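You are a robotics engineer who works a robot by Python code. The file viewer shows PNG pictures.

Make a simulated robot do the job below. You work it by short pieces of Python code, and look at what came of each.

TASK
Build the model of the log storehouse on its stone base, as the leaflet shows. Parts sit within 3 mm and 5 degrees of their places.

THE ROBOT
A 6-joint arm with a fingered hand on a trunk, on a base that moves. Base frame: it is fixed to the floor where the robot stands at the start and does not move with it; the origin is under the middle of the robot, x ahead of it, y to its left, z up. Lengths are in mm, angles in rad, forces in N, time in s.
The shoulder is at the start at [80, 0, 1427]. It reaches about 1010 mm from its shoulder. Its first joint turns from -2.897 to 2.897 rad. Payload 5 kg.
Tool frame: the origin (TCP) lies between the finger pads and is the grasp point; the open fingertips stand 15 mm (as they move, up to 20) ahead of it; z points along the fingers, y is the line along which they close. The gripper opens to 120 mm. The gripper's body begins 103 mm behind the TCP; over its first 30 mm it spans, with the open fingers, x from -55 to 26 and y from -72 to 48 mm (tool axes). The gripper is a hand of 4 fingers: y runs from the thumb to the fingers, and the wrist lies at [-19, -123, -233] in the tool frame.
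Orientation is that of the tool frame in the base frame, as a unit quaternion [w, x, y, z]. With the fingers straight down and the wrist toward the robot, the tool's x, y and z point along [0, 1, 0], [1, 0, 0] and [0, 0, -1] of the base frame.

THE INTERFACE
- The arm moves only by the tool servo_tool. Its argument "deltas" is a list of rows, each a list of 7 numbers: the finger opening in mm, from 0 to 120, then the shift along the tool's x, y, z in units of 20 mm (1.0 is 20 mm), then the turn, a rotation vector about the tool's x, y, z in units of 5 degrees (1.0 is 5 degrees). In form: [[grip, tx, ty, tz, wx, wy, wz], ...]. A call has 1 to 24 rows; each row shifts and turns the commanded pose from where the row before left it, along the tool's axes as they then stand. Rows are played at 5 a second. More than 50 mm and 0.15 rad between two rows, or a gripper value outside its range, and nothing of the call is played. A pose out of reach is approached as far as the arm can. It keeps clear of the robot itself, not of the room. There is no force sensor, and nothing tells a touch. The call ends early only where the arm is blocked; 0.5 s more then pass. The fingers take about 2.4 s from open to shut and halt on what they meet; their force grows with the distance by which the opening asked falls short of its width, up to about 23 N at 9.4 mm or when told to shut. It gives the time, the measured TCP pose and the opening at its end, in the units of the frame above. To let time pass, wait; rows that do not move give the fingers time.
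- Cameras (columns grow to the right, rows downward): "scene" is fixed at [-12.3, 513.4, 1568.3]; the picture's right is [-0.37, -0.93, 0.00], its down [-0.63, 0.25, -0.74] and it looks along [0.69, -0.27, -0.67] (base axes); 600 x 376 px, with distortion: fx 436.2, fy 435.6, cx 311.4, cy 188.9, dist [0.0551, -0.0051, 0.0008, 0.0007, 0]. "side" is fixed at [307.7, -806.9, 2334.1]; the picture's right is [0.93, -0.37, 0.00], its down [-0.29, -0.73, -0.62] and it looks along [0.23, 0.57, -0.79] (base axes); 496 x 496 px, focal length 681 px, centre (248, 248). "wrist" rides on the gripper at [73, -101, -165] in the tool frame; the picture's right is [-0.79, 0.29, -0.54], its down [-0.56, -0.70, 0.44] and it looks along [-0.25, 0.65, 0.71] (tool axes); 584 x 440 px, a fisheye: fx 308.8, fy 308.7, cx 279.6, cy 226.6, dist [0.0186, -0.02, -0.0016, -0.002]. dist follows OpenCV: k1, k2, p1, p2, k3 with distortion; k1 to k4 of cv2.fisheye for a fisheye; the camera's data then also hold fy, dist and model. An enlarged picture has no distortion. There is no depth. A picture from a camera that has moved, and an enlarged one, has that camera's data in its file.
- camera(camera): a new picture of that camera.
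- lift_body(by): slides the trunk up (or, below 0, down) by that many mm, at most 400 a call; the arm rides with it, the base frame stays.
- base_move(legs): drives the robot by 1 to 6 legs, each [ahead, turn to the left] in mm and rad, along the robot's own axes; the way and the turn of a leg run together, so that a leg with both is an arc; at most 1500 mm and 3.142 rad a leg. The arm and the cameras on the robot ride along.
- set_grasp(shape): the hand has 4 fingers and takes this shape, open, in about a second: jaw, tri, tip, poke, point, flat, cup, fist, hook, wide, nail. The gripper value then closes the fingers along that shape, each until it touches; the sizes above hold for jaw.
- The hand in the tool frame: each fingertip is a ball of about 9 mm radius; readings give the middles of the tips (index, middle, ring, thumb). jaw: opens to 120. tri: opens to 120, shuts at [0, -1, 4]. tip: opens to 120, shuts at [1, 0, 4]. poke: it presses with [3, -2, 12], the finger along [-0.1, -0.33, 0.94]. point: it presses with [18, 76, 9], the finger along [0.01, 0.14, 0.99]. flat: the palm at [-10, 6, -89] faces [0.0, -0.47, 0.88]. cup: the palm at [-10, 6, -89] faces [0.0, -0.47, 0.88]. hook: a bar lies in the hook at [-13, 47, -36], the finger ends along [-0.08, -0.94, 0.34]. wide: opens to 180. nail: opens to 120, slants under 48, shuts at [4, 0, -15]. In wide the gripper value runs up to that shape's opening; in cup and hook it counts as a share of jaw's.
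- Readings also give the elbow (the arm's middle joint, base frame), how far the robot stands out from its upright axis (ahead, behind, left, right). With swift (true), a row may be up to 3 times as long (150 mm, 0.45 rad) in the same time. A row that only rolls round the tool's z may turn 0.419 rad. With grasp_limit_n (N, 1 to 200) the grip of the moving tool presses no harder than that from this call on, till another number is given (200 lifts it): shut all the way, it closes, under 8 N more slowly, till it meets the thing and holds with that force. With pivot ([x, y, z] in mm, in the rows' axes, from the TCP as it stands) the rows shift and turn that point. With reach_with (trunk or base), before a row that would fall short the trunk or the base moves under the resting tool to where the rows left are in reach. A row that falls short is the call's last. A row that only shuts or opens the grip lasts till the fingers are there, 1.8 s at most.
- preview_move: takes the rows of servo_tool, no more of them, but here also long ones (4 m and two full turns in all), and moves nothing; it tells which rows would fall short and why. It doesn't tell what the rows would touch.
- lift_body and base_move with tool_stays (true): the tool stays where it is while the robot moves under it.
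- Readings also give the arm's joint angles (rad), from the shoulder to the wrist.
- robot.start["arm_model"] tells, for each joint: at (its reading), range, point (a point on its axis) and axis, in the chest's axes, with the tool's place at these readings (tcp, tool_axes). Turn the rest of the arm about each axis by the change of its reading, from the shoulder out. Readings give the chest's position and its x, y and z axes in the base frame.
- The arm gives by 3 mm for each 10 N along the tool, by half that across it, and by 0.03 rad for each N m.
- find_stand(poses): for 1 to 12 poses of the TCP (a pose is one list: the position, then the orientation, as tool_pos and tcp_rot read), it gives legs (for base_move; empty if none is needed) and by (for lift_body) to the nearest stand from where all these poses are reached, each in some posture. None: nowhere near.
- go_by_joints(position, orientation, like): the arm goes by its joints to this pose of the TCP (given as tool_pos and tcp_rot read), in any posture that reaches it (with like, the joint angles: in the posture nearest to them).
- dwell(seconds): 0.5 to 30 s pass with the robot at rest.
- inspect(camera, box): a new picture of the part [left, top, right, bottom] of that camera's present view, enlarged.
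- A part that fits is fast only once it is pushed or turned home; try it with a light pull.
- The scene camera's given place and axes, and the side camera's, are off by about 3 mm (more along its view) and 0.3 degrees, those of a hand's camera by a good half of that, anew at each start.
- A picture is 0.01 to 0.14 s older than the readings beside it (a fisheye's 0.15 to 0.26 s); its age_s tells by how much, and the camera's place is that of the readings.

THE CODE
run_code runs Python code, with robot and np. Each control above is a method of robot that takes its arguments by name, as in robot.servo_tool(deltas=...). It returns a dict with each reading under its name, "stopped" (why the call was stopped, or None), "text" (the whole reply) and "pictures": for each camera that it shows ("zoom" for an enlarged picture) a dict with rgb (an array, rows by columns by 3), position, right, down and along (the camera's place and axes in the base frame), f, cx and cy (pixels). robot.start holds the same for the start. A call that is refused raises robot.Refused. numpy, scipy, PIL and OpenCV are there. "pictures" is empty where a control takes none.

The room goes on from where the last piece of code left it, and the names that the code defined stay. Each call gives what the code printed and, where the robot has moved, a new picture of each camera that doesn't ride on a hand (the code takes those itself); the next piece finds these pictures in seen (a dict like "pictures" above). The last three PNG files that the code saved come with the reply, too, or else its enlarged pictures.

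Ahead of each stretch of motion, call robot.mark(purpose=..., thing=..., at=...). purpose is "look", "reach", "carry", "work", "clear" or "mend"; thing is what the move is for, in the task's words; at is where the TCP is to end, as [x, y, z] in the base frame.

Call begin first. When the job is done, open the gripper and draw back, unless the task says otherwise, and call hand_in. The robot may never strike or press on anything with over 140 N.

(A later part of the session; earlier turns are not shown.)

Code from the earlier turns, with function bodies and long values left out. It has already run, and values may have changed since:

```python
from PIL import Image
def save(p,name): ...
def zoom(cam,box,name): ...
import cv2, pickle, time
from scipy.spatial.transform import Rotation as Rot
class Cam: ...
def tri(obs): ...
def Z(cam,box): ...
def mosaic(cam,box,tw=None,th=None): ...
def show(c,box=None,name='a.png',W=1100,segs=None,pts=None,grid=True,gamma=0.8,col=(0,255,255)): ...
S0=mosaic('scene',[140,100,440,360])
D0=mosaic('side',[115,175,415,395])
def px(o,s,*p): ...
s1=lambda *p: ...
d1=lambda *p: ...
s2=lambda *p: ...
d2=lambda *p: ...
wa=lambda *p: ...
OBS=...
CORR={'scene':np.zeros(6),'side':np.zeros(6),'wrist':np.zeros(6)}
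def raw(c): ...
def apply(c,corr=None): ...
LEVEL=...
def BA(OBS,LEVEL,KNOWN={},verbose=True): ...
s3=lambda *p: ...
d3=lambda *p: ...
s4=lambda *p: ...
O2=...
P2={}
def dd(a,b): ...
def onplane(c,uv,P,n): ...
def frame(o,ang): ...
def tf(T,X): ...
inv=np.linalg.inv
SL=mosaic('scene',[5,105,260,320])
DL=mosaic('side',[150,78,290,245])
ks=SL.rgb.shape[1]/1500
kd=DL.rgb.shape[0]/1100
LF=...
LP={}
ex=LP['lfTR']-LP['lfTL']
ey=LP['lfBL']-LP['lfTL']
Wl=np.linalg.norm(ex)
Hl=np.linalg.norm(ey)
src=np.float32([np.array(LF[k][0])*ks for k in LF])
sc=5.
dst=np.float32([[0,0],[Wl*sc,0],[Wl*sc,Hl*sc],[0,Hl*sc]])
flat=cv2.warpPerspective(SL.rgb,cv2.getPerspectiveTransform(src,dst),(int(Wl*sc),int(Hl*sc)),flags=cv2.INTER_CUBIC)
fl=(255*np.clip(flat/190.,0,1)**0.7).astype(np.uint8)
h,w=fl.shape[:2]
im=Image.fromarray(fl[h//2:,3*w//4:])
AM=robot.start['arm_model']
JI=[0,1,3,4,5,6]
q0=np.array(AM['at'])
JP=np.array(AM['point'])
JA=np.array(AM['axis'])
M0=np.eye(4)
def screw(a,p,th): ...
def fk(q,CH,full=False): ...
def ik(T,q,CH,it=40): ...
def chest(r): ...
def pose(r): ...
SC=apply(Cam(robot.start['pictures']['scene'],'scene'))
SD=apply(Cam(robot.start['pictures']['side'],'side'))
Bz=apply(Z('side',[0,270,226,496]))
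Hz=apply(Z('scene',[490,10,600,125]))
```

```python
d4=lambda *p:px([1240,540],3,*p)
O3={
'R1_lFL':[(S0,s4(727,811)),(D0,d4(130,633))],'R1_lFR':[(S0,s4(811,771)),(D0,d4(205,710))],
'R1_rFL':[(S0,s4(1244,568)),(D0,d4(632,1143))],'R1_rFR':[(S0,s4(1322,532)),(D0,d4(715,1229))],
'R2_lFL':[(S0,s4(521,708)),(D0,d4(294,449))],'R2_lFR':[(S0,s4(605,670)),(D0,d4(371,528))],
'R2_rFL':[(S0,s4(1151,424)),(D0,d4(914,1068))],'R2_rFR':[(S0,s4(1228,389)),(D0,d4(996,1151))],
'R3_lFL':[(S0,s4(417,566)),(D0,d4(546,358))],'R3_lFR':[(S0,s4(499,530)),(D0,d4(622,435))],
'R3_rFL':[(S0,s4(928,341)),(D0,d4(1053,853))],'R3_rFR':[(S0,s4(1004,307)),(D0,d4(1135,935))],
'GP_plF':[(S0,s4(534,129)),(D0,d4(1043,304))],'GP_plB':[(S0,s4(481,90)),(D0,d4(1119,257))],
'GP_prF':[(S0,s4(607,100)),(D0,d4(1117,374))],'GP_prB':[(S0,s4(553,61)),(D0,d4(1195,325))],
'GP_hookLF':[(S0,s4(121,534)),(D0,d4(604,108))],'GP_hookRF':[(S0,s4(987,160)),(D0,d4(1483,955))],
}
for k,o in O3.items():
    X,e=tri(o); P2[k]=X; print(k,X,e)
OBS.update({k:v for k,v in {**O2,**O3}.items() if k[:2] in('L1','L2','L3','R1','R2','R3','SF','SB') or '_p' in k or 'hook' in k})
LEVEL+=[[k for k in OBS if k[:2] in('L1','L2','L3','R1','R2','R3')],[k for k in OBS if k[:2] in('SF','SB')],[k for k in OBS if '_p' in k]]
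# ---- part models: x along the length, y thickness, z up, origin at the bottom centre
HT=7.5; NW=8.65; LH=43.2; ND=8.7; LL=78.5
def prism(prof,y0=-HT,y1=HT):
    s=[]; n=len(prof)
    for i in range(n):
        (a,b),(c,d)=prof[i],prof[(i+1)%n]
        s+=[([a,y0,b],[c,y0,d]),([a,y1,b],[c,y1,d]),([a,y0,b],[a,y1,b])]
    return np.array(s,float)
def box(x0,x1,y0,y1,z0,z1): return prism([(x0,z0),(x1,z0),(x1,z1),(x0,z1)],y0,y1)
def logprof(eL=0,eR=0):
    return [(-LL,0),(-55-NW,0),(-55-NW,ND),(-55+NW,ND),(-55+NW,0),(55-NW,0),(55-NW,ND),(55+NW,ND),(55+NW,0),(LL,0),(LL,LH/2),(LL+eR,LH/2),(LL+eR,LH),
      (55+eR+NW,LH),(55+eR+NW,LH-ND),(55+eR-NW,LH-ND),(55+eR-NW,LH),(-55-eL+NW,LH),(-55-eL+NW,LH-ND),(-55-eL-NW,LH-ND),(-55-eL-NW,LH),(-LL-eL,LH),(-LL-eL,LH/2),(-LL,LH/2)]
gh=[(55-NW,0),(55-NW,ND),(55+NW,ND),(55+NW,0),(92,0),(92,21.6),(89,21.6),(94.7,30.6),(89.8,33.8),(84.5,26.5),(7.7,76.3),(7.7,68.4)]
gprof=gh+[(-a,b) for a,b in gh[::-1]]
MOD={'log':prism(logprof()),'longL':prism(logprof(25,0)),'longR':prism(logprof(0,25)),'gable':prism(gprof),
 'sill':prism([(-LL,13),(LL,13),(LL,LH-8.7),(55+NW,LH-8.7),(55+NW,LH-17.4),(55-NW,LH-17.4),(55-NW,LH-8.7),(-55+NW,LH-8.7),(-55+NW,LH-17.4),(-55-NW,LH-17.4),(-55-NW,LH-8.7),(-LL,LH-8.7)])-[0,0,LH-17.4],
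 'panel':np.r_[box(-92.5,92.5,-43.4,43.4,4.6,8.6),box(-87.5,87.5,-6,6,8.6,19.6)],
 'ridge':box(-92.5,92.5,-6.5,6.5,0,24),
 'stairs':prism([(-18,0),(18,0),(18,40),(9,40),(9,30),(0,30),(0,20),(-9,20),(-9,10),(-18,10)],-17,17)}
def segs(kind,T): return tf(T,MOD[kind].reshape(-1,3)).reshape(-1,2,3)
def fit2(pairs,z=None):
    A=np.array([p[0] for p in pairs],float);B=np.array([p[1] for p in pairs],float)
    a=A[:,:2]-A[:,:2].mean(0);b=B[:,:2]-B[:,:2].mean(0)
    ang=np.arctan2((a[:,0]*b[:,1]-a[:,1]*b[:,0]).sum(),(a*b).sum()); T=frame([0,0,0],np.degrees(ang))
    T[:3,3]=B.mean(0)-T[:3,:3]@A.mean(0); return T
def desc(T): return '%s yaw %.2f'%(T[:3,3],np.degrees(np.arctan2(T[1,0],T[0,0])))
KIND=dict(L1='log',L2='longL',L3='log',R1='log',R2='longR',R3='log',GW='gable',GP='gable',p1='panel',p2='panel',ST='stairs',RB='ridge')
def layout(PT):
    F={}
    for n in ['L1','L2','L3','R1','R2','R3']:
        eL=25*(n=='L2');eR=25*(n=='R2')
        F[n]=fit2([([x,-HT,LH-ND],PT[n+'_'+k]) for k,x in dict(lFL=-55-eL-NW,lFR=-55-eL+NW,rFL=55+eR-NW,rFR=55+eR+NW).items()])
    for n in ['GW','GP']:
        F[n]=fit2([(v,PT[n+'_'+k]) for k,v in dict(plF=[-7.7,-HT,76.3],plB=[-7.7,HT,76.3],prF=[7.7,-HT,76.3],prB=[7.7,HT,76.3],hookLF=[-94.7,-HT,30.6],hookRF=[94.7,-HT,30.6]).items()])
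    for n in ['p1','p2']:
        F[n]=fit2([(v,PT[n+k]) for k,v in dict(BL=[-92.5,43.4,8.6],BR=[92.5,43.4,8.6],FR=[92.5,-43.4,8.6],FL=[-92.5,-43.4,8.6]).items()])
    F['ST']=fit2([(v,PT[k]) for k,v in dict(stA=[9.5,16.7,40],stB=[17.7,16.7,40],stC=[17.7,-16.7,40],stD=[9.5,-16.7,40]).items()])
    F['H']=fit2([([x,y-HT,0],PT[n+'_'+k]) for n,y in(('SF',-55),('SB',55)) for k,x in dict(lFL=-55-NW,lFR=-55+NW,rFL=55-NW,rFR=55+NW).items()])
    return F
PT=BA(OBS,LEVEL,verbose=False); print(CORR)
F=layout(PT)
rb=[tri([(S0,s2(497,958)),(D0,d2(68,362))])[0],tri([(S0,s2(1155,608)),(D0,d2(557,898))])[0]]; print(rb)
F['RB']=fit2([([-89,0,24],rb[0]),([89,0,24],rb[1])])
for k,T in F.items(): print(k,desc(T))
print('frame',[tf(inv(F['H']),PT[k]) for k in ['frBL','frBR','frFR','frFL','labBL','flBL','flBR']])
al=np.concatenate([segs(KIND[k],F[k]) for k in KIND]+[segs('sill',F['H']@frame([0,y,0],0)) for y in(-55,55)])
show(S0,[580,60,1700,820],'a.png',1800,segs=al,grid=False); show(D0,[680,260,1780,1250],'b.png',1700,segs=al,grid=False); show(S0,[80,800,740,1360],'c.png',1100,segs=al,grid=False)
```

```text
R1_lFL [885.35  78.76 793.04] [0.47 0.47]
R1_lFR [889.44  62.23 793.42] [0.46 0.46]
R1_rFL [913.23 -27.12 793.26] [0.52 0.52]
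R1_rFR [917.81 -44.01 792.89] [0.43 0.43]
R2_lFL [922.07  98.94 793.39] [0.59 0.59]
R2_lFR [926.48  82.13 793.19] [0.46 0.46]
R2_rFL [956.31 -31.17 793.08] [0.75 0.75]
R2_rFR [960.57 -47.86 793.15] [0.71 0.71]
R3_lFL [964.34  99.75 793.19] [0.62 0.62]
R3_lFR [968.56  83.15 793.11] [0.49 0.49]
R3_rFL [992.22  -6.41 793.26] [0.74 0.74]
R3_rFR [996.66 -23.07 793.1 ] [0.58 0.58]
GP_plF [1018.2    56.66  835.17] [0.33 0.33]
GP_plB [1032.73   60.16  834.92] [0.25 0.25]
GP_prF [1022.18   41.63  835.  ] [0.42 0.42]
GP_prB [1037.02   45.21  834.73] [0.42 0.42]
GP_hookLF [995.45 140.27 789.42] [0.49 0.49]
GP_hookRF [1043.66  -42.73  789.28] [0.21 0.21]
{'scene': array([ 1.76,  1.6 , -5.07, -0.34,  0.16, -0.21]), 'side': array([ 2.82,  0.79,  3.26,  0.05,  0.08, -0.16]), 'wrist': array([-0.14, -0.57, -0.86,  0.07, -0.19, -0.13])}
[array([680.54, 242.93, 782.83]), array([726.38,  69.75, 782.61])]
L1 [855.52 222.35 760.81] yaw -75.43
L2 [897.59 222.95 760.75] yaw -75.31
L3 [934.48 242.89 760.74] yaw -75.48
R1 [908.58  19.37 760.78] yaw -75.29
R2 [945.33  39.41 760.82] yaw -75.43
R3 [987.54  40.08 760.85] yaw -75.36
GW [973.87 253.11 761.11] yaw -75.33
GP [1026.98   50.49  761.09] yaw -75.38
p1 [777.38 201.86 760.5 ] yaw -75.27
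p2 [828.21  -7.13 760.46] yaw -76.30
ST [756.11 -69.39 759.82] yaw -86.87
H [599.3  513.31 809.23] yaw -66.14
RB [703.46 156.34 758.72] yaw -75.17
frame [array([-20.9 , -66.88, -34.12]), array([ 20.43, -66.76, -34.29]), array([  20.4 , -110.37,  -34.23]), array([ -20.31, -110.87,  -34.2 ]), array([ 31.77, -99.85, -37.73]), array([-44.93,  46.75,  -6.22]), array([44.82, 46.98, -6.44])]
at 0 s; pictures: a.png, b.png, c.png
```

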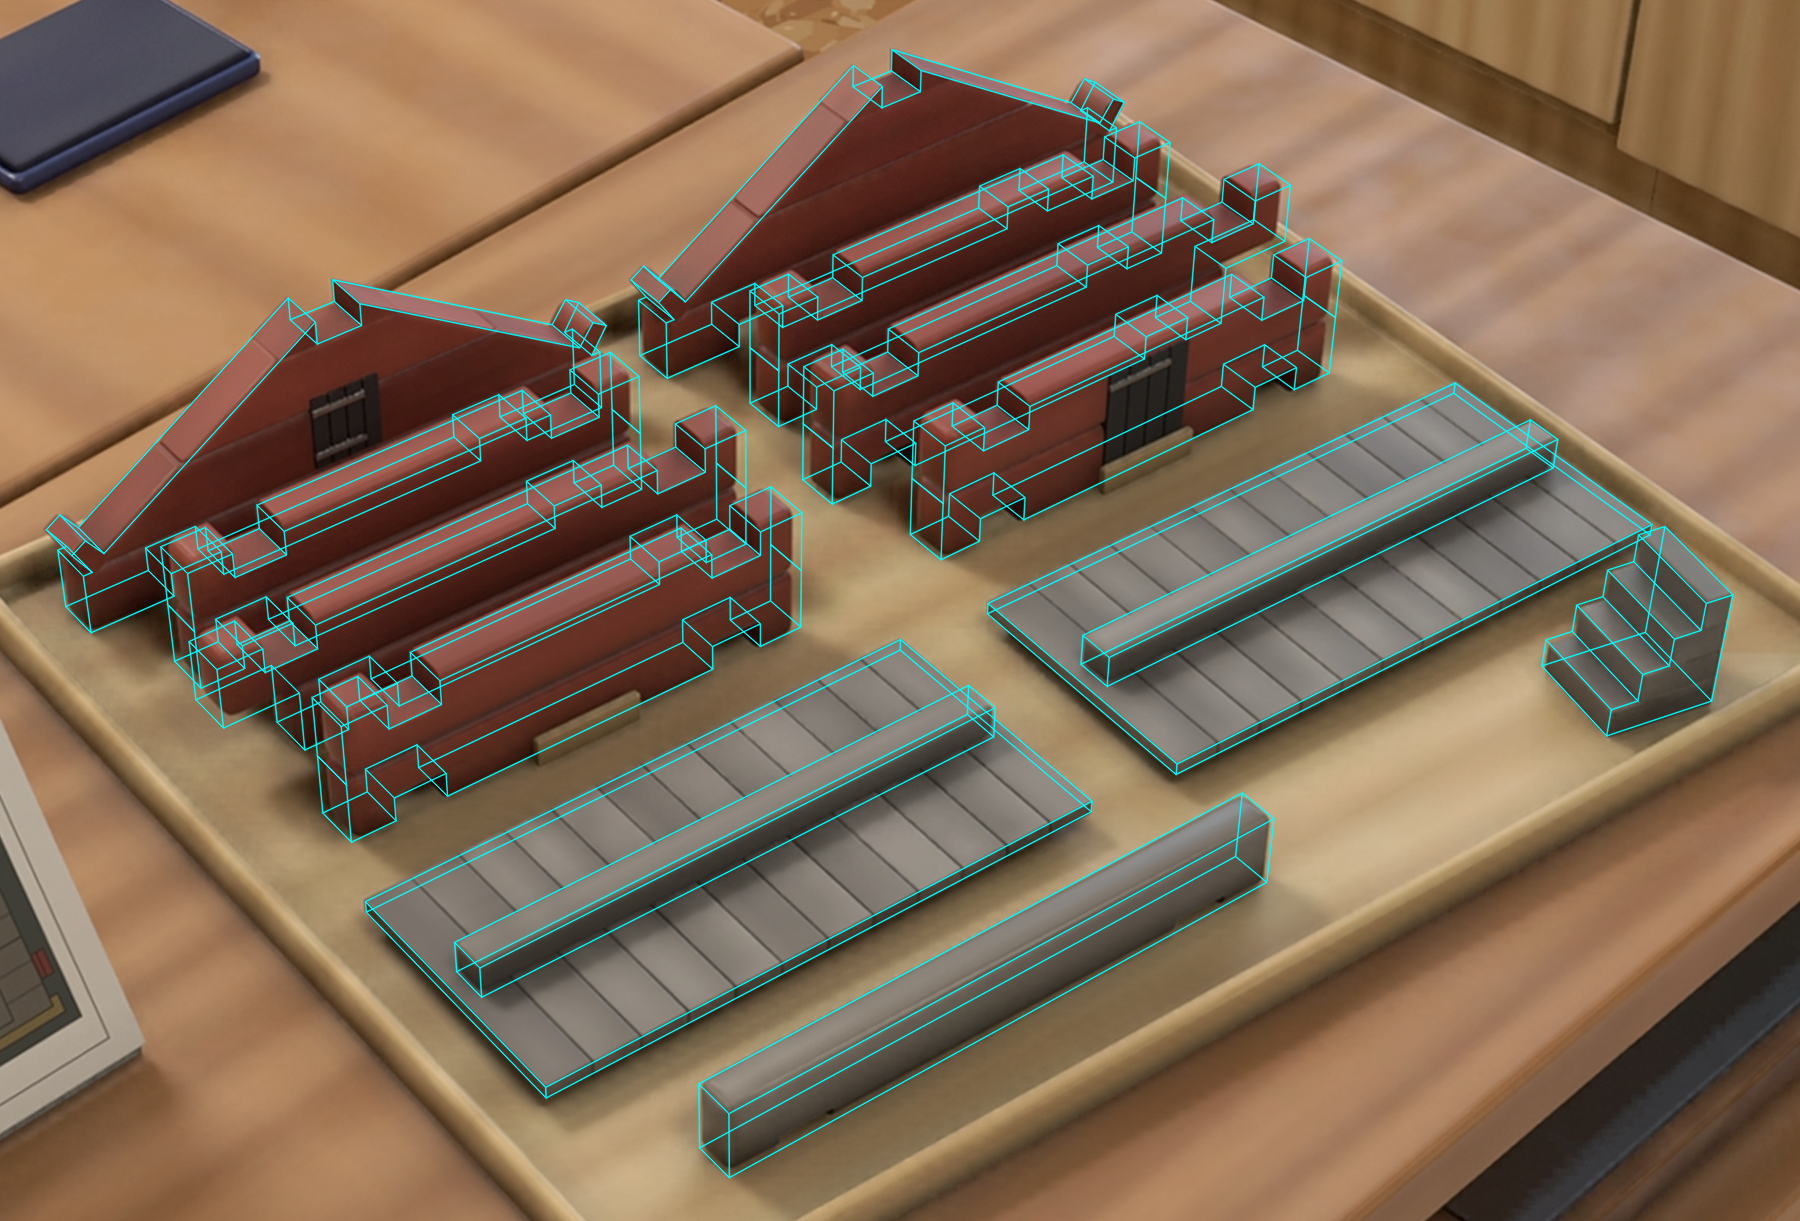

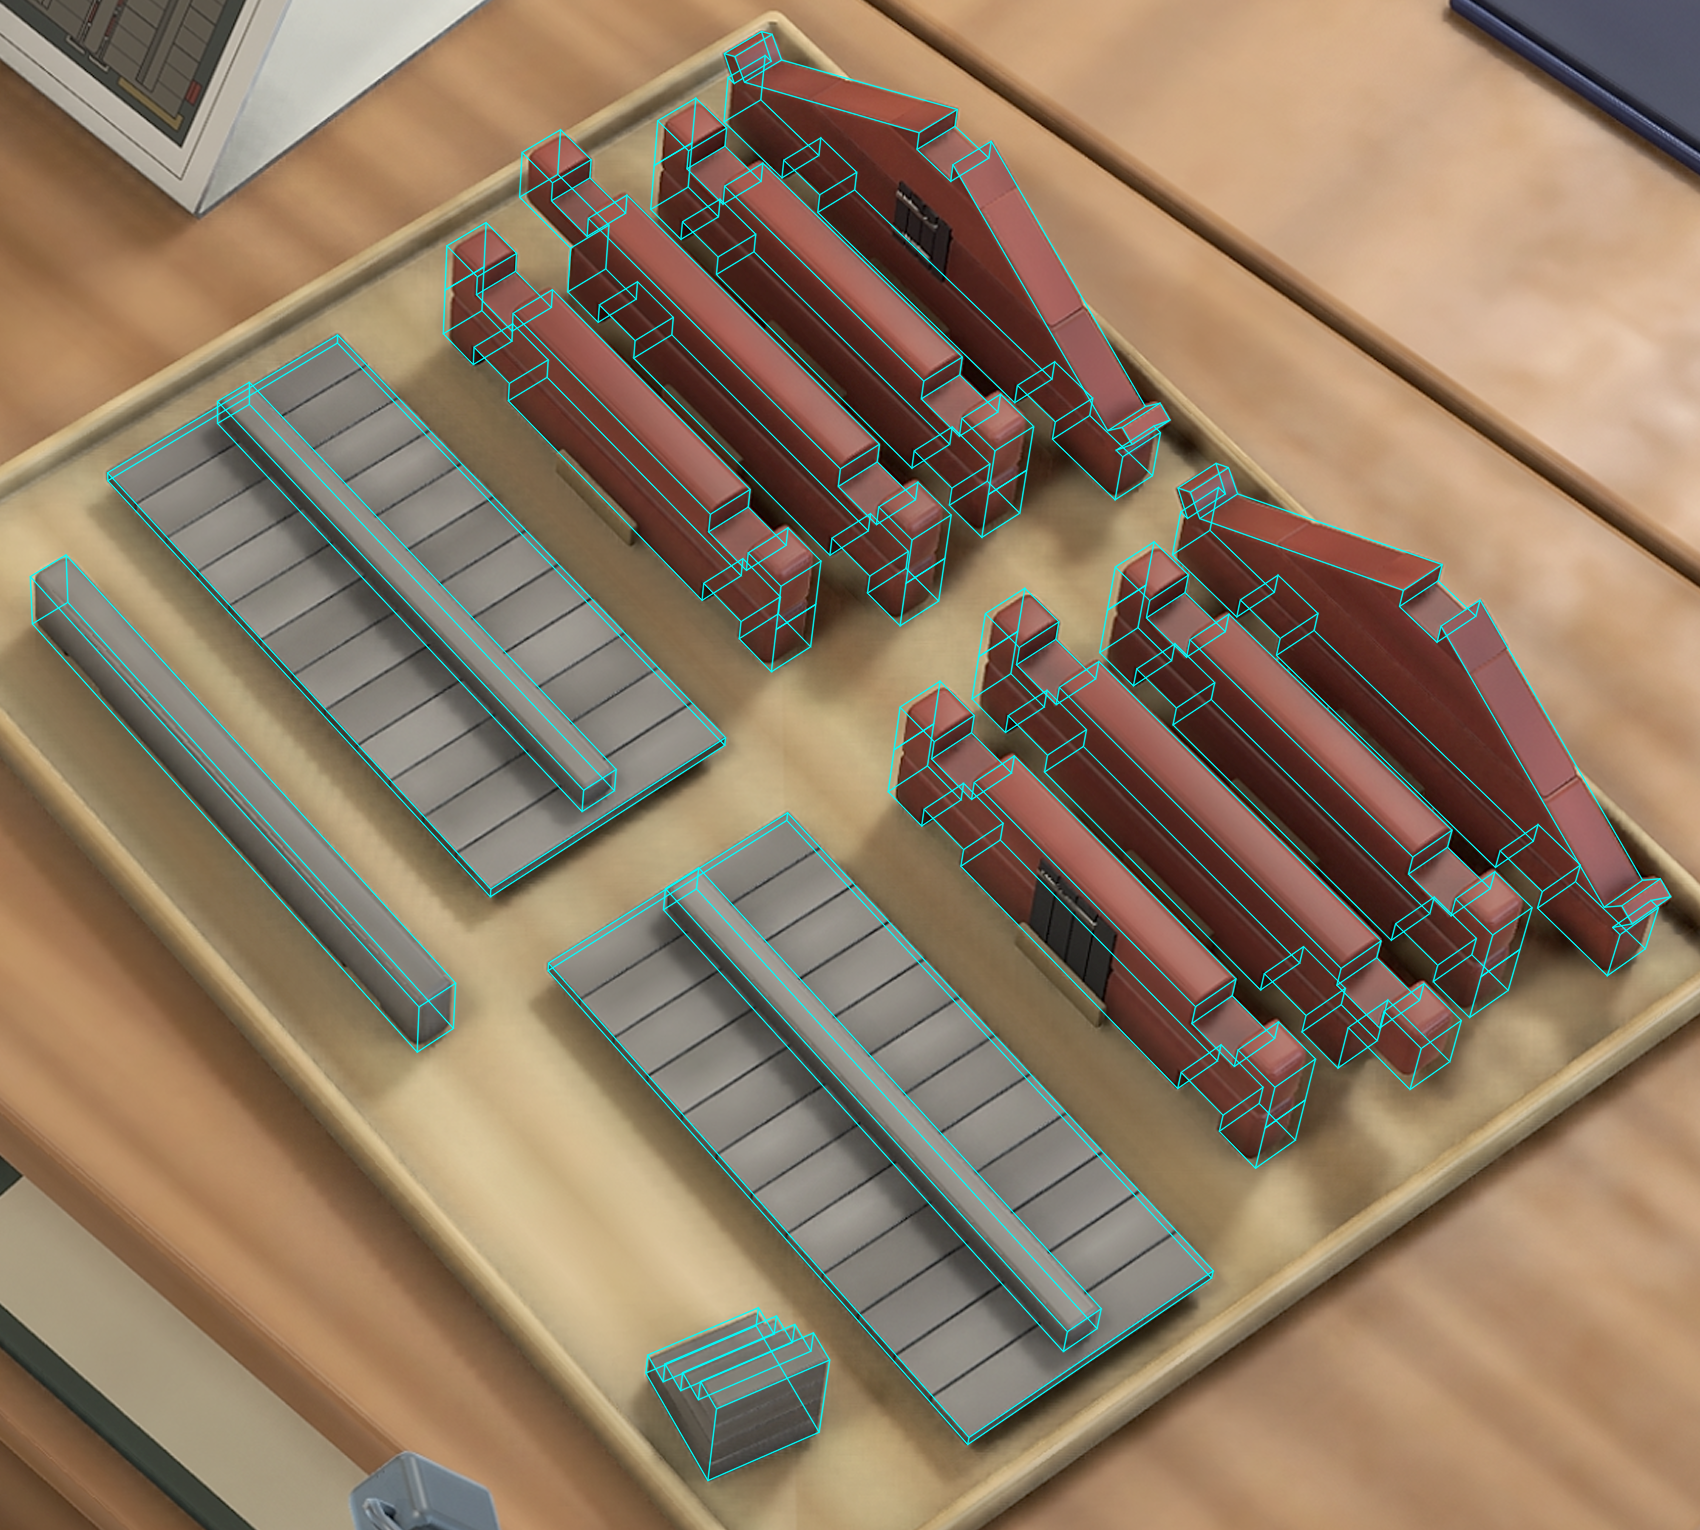

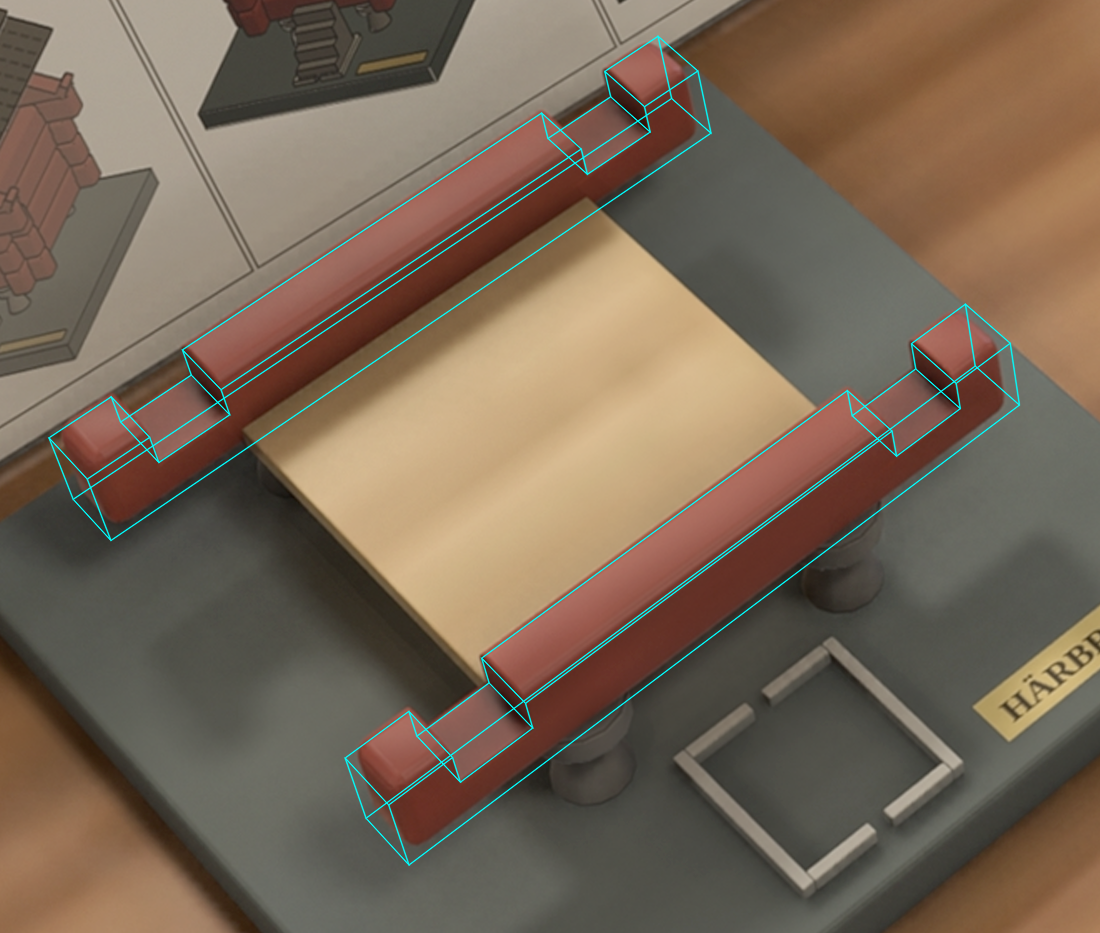

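```python
LL=77.
MOD.update({'log':prism(logprof()),'longL':prism(logprof(25,0)),'longR':prism(logprof(0,25)),'ridge':box(-92.5,92.5,-6.5,6.5,0,22),
 'panel':np.r_[box(-92.5,92.5,-43.4,43.4,4.6,8.6),box(-87.5,87.5,-6,6,8.6,20.6)],
 'sill':prism([(-LL,-12),(LL,-12),(LL,ND),(55+NW,ND),(55+NW,0),(55-NW,0),(55-NW,ND),(-55+NW,ND),(-55+NW,0),(-55-NW,0),(-55-NW,ND),(-LL,ND)])})
def TR(x=0,y=0,z=0,rx=0,ry=0,rz=0):
    T=np.eye(4); T[:3,:3]=Rot.from_euler('xyz',[rx,ry,rz],degrees=True).as_matrix(); T[:3,3]=[x,y,z]; return T
FLIP=np.diag([-1.,1,-1,1])
WEB=LH-2*ND; SLOPE=np.degrees(np.arctan2(76.3-26.5,84.5-7.7)); print(WEB,SLOPE)
def lvl(i): return -ND+i*WEB
# places in the house frame (x right, y back, z from the sills' notch floor)
PL={'ST':TR(0,-88.7,-37.7,rz=90),'L1':TR(-55,0,lvl(0),rz=90),'L3':TR(55,0,lvl(0),rz=90),'R3':TR(0,55,lvl(1)),'R1':TR(0,-55,lvl(1)),
 'L2':TR(-55,0,lvl(2),rz=90),'R2':TR(55,0,lvl(2),rz=-90),'GP':TR(0,55,lvl(3)),'GW':TR(0,-80,lvl(3)),'RB':TR(0,-12.5,lvl(3)+66.4,rz=90)}
def panel_place(side):
    s=np.radians(SLOPE); e=np.array([84.5-43.4*np.cos(s),26.5+43.4*np.sin(s)])
    return TR(side*e[0],-12.5,lvl(3)+e[1],rz=-90*side)@TR(rx=-SLOPE)@TR(z=-4.6)
PL['p1']=panel_place(-1);PL['p2']=panel_place(1)
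GZ=dict(log=36.5,longL=36.5,longR=36.5,gable=55,panel=23,ridge=18,stairs=22)
poses=[]
for k in PL:
    G=TR(z=GZ[KIND[k]])@FLIP
    for T in (F[k]@G,F['H']@PL[k]@G):
        poses+=[(k,T),(k,TR(z=90)@T)]
print([ (k,np.round(T[:3,3])) for k,T in poses[2::4]])
CH0=chest(robot.start)
def chest_at(x,y,h,dz): return frame([x,y,dz],np.degrees(h))@CH0
# closed-form-ish check through the wrist centre
WC=tf(inv(M0),JP[5]); print('wrist in tool',WC)
def evalstand(x,y,h,dz,verbose=False):
    CH=chest_at(x,y,h,dz); out=[]
    for k,T in poses:
        w=tf(inv(CH),tf(T,WC)); az=np.arctan2(w[1],w[0]-69)
        if np.linalg.norm(w-JP[1])>748: 
            if not verbose: return None
        ax=T[:3,:3]@np.array([0,.61,.79]); ax=CH[:3,:3].T@ax; rel=np.arctan2(ax[1],ax[0])-az
        q,e=ik(T,[-az,0.6,0,0.9,0.6*np.sin(rel),-1.2,-0.7*rel],CH)
        out.append(np.r_[q,e])
        if verbose: print(k,np.round(T[:3,3]),q,round(e,2))
    return np.array(out)
t0=time.time();best=[]
for y in (100,180,260,340):
  for clr in (400,450):
    x=(590-clr-0.396*y)/0.918
    for dz in (0,-100,-200,-300):
        o=evalstand(x,y,0.4,dz)
        if o is None: print(round(x),y,dz,'far'); continue
        print(round(x),y,dz,'elbow min %.2f max %.2f'%(o[:,3].min(),o[:,3].max()),'q1',o[:,1].min().round(2),o[:,1].max().round(2),'q4',o[:,4].min().round(2),o[:,4].max().round(2),'q5',o[:,5].min().round(2),o[:,5].max().round(2),'q6',o[:,6].min().round(2),o[:,6].max().round(2),'err',o[:,7].max().round(1))
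print(time.time()-t0)
```

```text
25.800000000000004 32.96088788397771
[('ST', array([518., 477., 794.])), ('L1', array([577., 564., 837.])), ('L3', array([622., 463., 837.])), ('R3', array([650., 536., 863.])), ('R1', array([549., 491., 863.])), ('L2', array([577., 564., 889.])), ('R2', array([622., 463., 889.])), ('GP', array([650., 536., 933.])), ('GW', array([526., 481., 933.])), ('RB', array([588., 508., 962.])), ('p1', array([564., 561., 943.])), ('p2', array([611., 455., 943.]))]
wrist in tool [ -19.48 -122.97 -233.08]
164 100 0 far
164 100 -100 elbow min 0.52 max 2.41 q1 -0.04 0.95 q4 -0.93 0.84 q5 -2.64 -0.9 q6 -1.26 1.75 err 0.0
164 100 -200 elbow min 0.87 max 2.43 q1 0.07 0.99 q4 -1.17 0.98 q5 -2.84 -1.21 q6 -1.07 1.7 err 0.0
164 100 -300 elbow min 1.01 max 2.43 q1 0.25 1.17 q4 -1.42 1.11 q5 -2.98 -1.42 q6 -0.95 1.6 err 0.0
109 100 0 far
109 100 -100 far
109 100 -200 far
109 100 -300 elbow min 0.46 max 2.33 q1 0.35 1.34 q4 -1.24 1.03 q5 -2.87 -1.13 q6 -1.04 1.6 err 0.0
129 180 0 far
129 180 -100 far
129 180 -200 far
129 180 -300 elbow min 0.48 max 2.55 q1 0.34 1.34 q4 -1.44 1.28 q5 -3.01 -1.18 q6 -1.06 1.38 err 0.0
75 180 0 far
75 180 -100 far
75 180 -200 far
75 180 -300 far
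95 260 0 far
95 260 -100 far
95 260 -200 far
95 260 -300 far
40 260 0 far
40 260 -100 far
40 260 -200 far
40 260 -300 far
60 340 0 far
60 340 -100 far
60 340 -200 far
60 340 -300 far
6 340 0 far
6 340 -100 far
6 340 -200 far
6 340 -300 far
1.1369960308074951
at 0 s; pictures: none, as the robot has not moved
```

```python
L1_=np.linalg.norm(JP[3]-JP[1]); L2_=np.linalg.norm(JP[5]-JP[3]); print(L1_,L2_)
def solve(T,CH):
    w=tf(inv(CH),tf(T,WC)); az=np.arctan2(w[1],w[0]-69)
    if np.linalg.norm(w-JP[1])>L1_+L2_: return None
    ax=CH[:3,:3].T@T[:3,:3]@np.array([0,.61,.79]); rel=np.arctan2(ax[1],ax[0])-az
    q,e=ik(T,[-az,0.6,0,0.9,0.6*np.sin(rel),-1.2,-0.7*rel],CH)
    return q if e<1 else None
def ok(q): return q is not None and q[3]>0.35 and -1.9<q[5]<-0.25 and abs(q[4])<2.7 and abs(q[6])<2.85
DZ=np.arange(-300,131,25)
def ranges(x,y,h=0.3):
    R={}
    for i in range(0,len(poses),2):
        k=poses[i][0]+('_pick' if i%4==0 else '_put')
        g=[dz for dz in DZ if all(ok(solve(poses[i+j][1],chest_at(x,y,h,dz))) for j in (0,1))]
        R[k]=(int(min(g)),int(max(g))) if g else None
    return R
for x,y in [(200,0),(240,-80),(170,80),(160,0),(270,-150)]:
    R=ranges(x,y); print((x,y),'clear',590-0.918*x-0.396*y); print('  ',{k:v for k,v in R.items() if 'pick' in k}); print('  ',{k:v for k,v in R.items() if 'put' in k})
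```

```text
408.9602547925654 342.0774766043506
(200, 0) clear 406.4
   {'ST_pick': (-175, 125), 'L1_pick': (-250, 125), 'L3_pick': (-300, 75), 'R3_pick': (-300, 50), 'R1_pick': (-275, 125), 'L2_pick': (-275, 125), 'R2_pick': (-300, 100), 'GP_pick': (-300, 0), 'GW_pick': (-300, 50), 'RB_pick': (-175, 125), 'p1_pick': (-200, 125), 'p2_pick': (-200, 125)}
   {'ST_put': (-125, 125), 'L1_put': (-150, 125), 'L3_put': (-75, 125), 'R3_put': (-175, 125), 'R1_put': (-100, 125), 'L2_put': (-100, 125), 'R2_put': None, 'GP_put': (-100, 125), 'GW_put': (-25, 125), 'RB_put': (25, 125), 'p1_put': (50, 125), 'p2_put': None}
(240, -80) clear 401.35999999999996
   {'ST_pick': (-175, 125), 'L1_pick': (-225, 125), 'L3_pick': (-300, 75), 'R3_pick': (-300, 100), 'R1_pick': (-225, 125), 'L2_pick': (-275, 125), 'R2_pick': (-275, 125), 'GP_pick': (-300, 50), 'GW_pick': (-300, 50), 'RB_pick': (-175, 125), 'p1_pick': (-200, 125), 'p2_pick': (-200, 125)}
   {'ST_put': (-175, 125), 'L1_put': (-250, 75), 'L3_put': (-150, 125), 'R3_put': (-225, 125), 'R1_put': (-125, 125), 'L2_put': (-200, 125), 'R2_put': None, 'GP_put': (-150, 125), 'GW_put': (-25, 125), 'RB_put': (-50, 125), 'p1_put': (-25, 50), 'p2_put': None}
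(170, 80) clear 402.26
   {'ST_pick': (-200, 125), 'L1_pick': (-250, 125), 'L3_pick': (-300, 75), 'R3_pick': (-300, -25), 'R1_pick': (-300, 75), 'L2_pick': (-300, 100), 'R2_pick': (-300, 50), 'GP_pick': (-300, -75), 'GW_pick': (-300, 25), 'RB_pick': (-175, 125), 'p1_pick': (-200, 125), 'p2_pick': (-225, 125)}
   {'ST_put': (-75, 125), 'L1_put': (-100, 125), 'L3_put': (-25, 125), 'R3_put': (-150, 125), 'R1_put': (-100, 125), 'L2_put': (-50, 125), 'R2_put': None, 'GP_put': (-75, 125), 'GW_put': (0, 125), 'RB_put': (75, 125), 'p1_put': (125, 125), 'p2_put': None}
(160, 0) clear 443.12
   {'ST_pick': (-200, 125), 'L1_pick': (-275, 125), 'L3_pick': (-300, 25), 'R3_pick': (-300, -25), 'R1_pick': (-300, 75), 'L2_pick': (-300, 75), 'R2_pick': (-300, 50), 'GP_pick': (-300, -75), 'GW_pick': (-300, -25), 'RB_pick': (-200, 125), 'p1_pick': (-225, 125), 'p2_pick': (-250, 125)}
   {'ST_put': (-125, 125), 'L1_put': (-175, 75), 'L3_put': (-100, 125), 'R3_put': (-200, 125), 'R1_put': (-125, 125), 'L2_put': (-125, 125), 'R2_put': None, 'GP_put': (-125, 125), 'GW_put': (-25, 125), 'RB_put': (0, 125), 'p1_put': (25, 125), 'p2_put': None}
(270, -150) clear 401.53999999999996
   {'ST_pick': (-175, 125), 'L1_pick': (-225, 125), 'L3_pick': (-300, 75), 'R3_pick': (-300, 100), 'R1_pick': (-225, 125), 'L2_pick': (-275, 125), 'R2_pick': (-250, 125), 'GP_pick': (-300, 75), 'GW_pick': (-300, 50), 'RB_pick': (-175, 125), 'p1_pick': (-200, 125), 'p2_pick': (-200, 125)}
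   {'ST_put': (-250, 100), 'L1_put': (-300, 0), 'L3_put': (-200, 75), 'R3_put': (-275, 75), 'R1_put': (-150, 125), 'L2_put': (-300, 50), 'R2_put': None, 'GP_put': (-225, 125), 'GW_put': (-50, 125), 'RB_put': (-125, 125), 'p1_put': None, 'p2_put': (125, 125)}
at 0 s; pictures: none, as the robot has not moved
```

```python
for x,y in [(200,0),(170,80),(140,150),(100,250)]:
  print((x,y))
  for k,pitch in [('R2',0),('R2',15),('R2',-15),('p2',0),('p1',0)]:
    G=TR(z=GZ[KIND[k]])@TR(ry=pitch)@FLIP; T=F['H']@PL[k]@G
    for dz in (0,60,125):
        qs=[solve(TR(z=u)@T,chest_at(x,y,0.3,dz)) for u in (0,50)]
        print('  ',k,pitch,dz,[None if q is None else q[[3,4,5,6]] for q in qs])
```

```text
(200, 0)
   R2 0 0 [array([ 1.07, -0.56, -2.06,  2.08]), array([ 1.2 , -0.6 , -2.18,  1.99])]
   R2 0 60 [array([ 0.86, -0.52, -1.9 ,  2.18]), array([ 1.04, -0.55, -2.04,  2.1 ])]
   R2 0 125 [array([ 0.41, -0.49, -1.62,  2.34]), array([ 0.79, -0.51, -1.85,  2.21])]
   R2 15 0 [array([ 1.27, -0.68, -1.97,  2.2 ]), array([ 1.38, -0.73, -2.08,  2.1 ])]
   R2 15 60 [array([ 1.08, -0.65, -1.83,  2.32]), array([ 1.24, -0.68, -1.95,  2.22])]
   R2 15 125 [array([ 0.8 , -0.62, -1.65,  2.46]), array([ 1.03, -0.64, -1.8 ,  2.35])]
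   R2 -15 0 [array([ 0.71, -0.43, -2.07,  2.01]), array([ 0.89, -0.48, -2.22,  1.92])]
   R2 -15 60 [None, array([ 0.66, -0.42, -2.03,  2.02])]
   R2 -15 125 [None, None]
   p2 0 0 [array([ 1.66, -0.07, -2.12,  2.01]), array([ 1.73, -0.08, -2.24,  1.99])]
   p2 0 60 [array([ 1.55, -0.07, -1.96,  2.02]), array([ 1.64, -0.07, -2.09,  2.01])]
   p2 0 125 [array([ 1.4 , -0.06, -1.78,  2.03]), array([ 1.52, -0.07, -1.92,  2.02])]
   p1 0 0 [array([ 1.11,  0.06, -1.8 , -0.88]), array([ 1.19,  0.06, -1.92, -0.88])]
   p1 0 60 [array([ 0.96,  0.06, -1.64, -0.89]), array([ 1.09,  0.06, -1.77, -0.88])]
   p1 0 125 [array([ 0.71,  0.06, -1.42, -0.9 ]), array([ 0.91,  0.06, -1.59, -0.89])]
(170, 80)
   R2 0 0 [array([ 1.34, -0.63, -2.09,  1.9 ]), array([ 1.45, -0.68, -2.2 ,  1.8 ])]
   R2 0 60 [array([ 1.17, -0.58, -1.95,  2.01]), array([ 1.31, -0.62, -2.07,  1.92])]
   R2 0 125 [array([ 0.92, -0.54, -1.77,  2.13]), array([ 1.12, -0.57, -1.91,  2.04])]
   R2 15 0 [array([ 1.51, -0.72, -1.97,  2.05]), array([ 1.62, -0.76, -2.07,  1.94])]
   R2 15 60 [array([ 1.35, -0.68, -1.84,  2.16]), array([ 1.48, -0.71, -1.95,  2.07])]
   R2 15 125 [array([ 1.12, -0.66, -1.68,  2.29]), array([ 1.3 , -0.67, -1.8 ,  2.19])]
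   R2 -15 0 [array([ 1.07, -0.54, -2.17,  1.8 ]), array([ 1.2 , -0.59, -2.29,  1.71])]
   R2 -15 60 [array([ 0.86, -0.48, -2.  ,  1.91]), array([ 1.04, -0.53, -2.14,  1.82])]
   R2 -15 125 [array([ 0.4 , -0.44, -1.71,  2.06]), array([ 0.79, -0.47, -1.95,  1.94])]
   p2 0 0 [array([ 1.79, -0.08, -2.16,  1.85]), array([ 1.87, -0.09, -2.29,  1.83])]
   p2 0 60 [array([ 1.69, -0.07, -1.99,  1.86]), array([ 1.78, -0.08, -2.13,  1.85])]
   p2 0 125 [array([ 1.54, -0.07, -1.81,  1.87]), array([ 1.66, -0.07, -1.95,  1.86])]
   p1 0 0 [array([ 1.38,  0.06, -1.93, -0.98]), array([ 1.46,  0.07, -2.05, -0.97])]
   p1 0 60 [array([ 1.26,  0.06, -1.78, -0.99]), array([ 1.36,  0.06, -1.9 , -0.98])]
   p1 0 125 [array([ 1.08,  0.06, -1.59, -1.  ]), array([ 1.22,  0.06, -1.73, -0.99])]
(140, 150)
   R2 0 0 [array([ 1.5 , -0.67, -2.07,  1.75]), array([ 1.6 , -0.72, -2.17,  1.65])]
   R2 0 60 [array([ 1.34, -0.62, -1.93,  1.86]), array([ 1.47, -0.66, -2.05,  1.77])]
   R2 0 125 [array([ 1.12, -0.59, -1.77,  1.98]), array([ 1.3 , -0.61, -1.9 ,  1.89])]
   R2 15 0 [array([ 1.66, -0.73, -1.92,  1.91]), array([ 1.76, -0.77, -2.02,  1.81])]
   R2 15 60 [array([ 1.5 , -0.7 , -1.79,  2.03]), array([ 1.63, -0.72, -1.9 ,  1.93])]
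   R2 15 125 [array([ 1.3 , -0.68, -1.64,  2.15]), array([ 1.46, -0.69, -1.76,  2.06])]
   R2 -15 0 [array([ 1.25, -0.61, -2.17,  1.64]), array([ 1.37, -0.67, -2.28,  1.53])]
   R2 -15 60 [array([ 1.07, -0.55, -2.02,  1.75]), array([ 1.23, -0.6 , -2.15,  1.66])]
   R2 -15 125 [array([ 0.79, -0.51, -1.82,  1.87]), array([ 1.02, -0.54, -1.98,  1.78])]
   p2 0 0 [array([ 1.86, -0.08, -2.17,  1.69]), array([ 1.93, -0.09, -2.3 ,  1.67])]
   p2 0 60 [array([ 1.75, -0.08, -2.  ,  1.7 ]), array([ 1.84, -0.08, -2.14,  1.69])]
   p2 0 125 [array([ 1.6 , -0.07, -1.82,  1.71]), array([ 1.72, -0.08, -1.96,  1.7 ])]
   p1 0 0 [array([ 1.54,  0.07, -2.01, -1.09]), array([ 1.61,  0.07, -2.13, -1.08])]
   p1 0 60 [array([ 1.43,  0.07, -1.85, -1.1 ]), array([ 1.53,  0.07, -1.98, -1.09])]
   p1 0 125 [array([ 1.27,  0.06, -1.67, -1.12]), array([ 1.4 ,  0.07, -1.81, -1.11])]
(100, 250)
   R2 0 0 [array([ 1.64, -0.69, -1.99,  1.55]), array([ 1.74, -0.74, -2.09,  1.45])]
   R2 0 60 [array([ 1.49, -0.65, -1.85,  1.66]), array([ 1.62, -0.68, -1.96,  1.57])]
   R2 0 125 [array([ 1.29, -0.63, -1.7 ,  1.78]), array([ 1.45, -0.65, -1.82,  1.69])]
   R2 15 0 [array([ 1.8 , -0.71, -1.81,  1.72]), array([ 1.9 , -0.74, -1.91,  1.63])]
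   R2 15 60 [array([ 1.65, -0.69, -1.68,  1.84]), array([ 1.78, -0.71, -1.79,  1.74])]
   R2 15 125 [array([ 1.45, -0.69, -1.53,  1.96]), array([ 1.61, -0.69, -1.64,  1.86])]
   R2 -15 0 [array([ 1.41, -0.69, -2.11,  1.42]), array([ 1.52, -0.75, -2.21,  1.32])]
   R2 -15 60 [array([ 1.25, -0.63, -1.98,  1.54]), array([ 1.39, -0.68, -2.09,  1.44])]
   R2 -15 125 [array([ 1.02, -0.59, -1.81,  1.67]), array([ 1.2 , -0.62, -1.94,  1.57])]
   p2 0 0 [array([ 1.89, -0.08, -2.16,  1.45]), array([ 1.96, -0.09, -2.29,  1.43])]
   p2 0 60 [array([ 1.78, -0.08, -1.99,  1.46]), array([ 1.87, -0.08, -2.13,  1.45])]
   p2 0 125 [array([ 1.63, -0.07, -1.81,  1.48]), array([ 1.75, -0.08, -1.95,  1.47])]
   p1 0 0 [array([ 1.7 ,  0.08, -2.08, -1.27]), array([ 1.77,  0.08, -2.21, -1.26])]
   p1 0 60 [array([ 1.59,  0.07, -1.92, -1.29]), array([ 1.68,  0.08, -2.05, -1.28])]
   p1 0 125 [array([ 1.44,  0.07, -1.74, -1.3 ]), array([ 1.56,  0.07, -1.88, -1.29])]
at 0 s; pictures: none, as the robot has not moved
```

```python
def brief(r):
    print('t',r['time_s'],'stop',r['stopped'],'pos',r['tool_pos'],'w',r['gripper_width'],'q',r['joint angles'],'trunk',r['trunk travel left (down, up)'],'base',r['robot x, y, heading']); print('  tips',r['fingertips'])
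robot.mark(purpose='reach',thing='stairs',at=[756,-77,789])
r=robot.base_move(legs=[[220,0]]); brief(r)
r=robot.set_grasp(shape='tip'); brief(r); print(r['text'])
LAST=r
W1=Cam(robot.camera(camera='wrist')['pictures']['wrist'],'wrist'); apply(W1)
show(W1,None,'a.png',1168,grid=False)
Tt=pose(r)
def around(c,X,rad):
    uv=c.proj(X)[0]; k=c.f*rad/np.linalg.norm(np.array(X)-c.C); return [uv[0]-k,uv[1]-k,uv[0]+k,uv[1]+k]
def ZA(cam,X,rad):
    c={'scene':SC,'side':SD}[cam]; b=np.array(around(apply(c),X,rad)); h,w=c.rgb.shape[:2]
    if cam=='scene': m=(b[0]+b[2])/2; k=(b[3]-b[1])*600/377/2; b[0],b[2]=m-k,m+k
    b=np.clip(b,0,[w,h,w,h]); return apply(Z(cam,b))
h1=ZA('scene',tf(Tt,[0,0,-60]),100); h2=ZA('side',tf(Tt,[0,0,-60]),130)
show(h1,None,'b.png',1200,pts=tf(Tt,r['fingertips'])); show(h2,None,'c.png',1000,pts=tf(Tt,r['fingertips']))
```

```text
t 2.2 stop None pos [893.9, -361.3, 1021.2] w 119.9 q [0.67, 0.674, 0.0, 1.374, 0.382, -1.52, -0.585] trunk [-706.0, 134.0] base [220.6, 3.2, -0.006]
  tips [[8.3, 68.8, 3.2], [-13.7, 69.6, 4.8], [-35.9, 69.7, 0.1], [0.7, -68.7, 2.2]]
t 3.1 stop None pos [893.9, -361.5, 1021.5] w 112.9 q [0.67, 0.674, 0.0, 1.375, 0.382, -1.52, -0.585] trunk [-706.0, 134.0] base [220.5, 3.2, -0.006]
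  tips [[0.6, 68.0, 2.8], [-10.5, -3.9, -53.2], [-32.3, -9.0, -59.5], [0.3, -70.3, 2.2]]
time_s: 3.1
tool_pos: [893.9, -361.5, 1021.5]
tcp_rot: [0.0, 0.71, 0.704, -0.001]
gripper_width: 112.9
shape: tip
fingertips: [[0.6, 68.0, 2.8], [-10.5, -3.9, -53.2], [-32.3, -9.0, -59.5], [0.3, -70.3, 2.2]]
joint angles: [0.67, 0.674, 0.0, 1.375, 0.382, -1.52, -0.585]
elbow: [522.0, -178.8, 1133.5]
trunk travel left (down, up): [-706.0, 134.0]
robot x, y, heading: [220.5, 3.2, -0.006]
stands out: [756.0, 296.0, 338.0, 429.0]
chest position: [220.7, 0.1, 1425.3]
chest axes: [[1.0, -0.0065, 0.0], [0.0065, 1.0, 0.0001], [0.0, -0.0001, 1.0]]
at 6 s; pictures: scene, side, a.png, b.png, c.png
```

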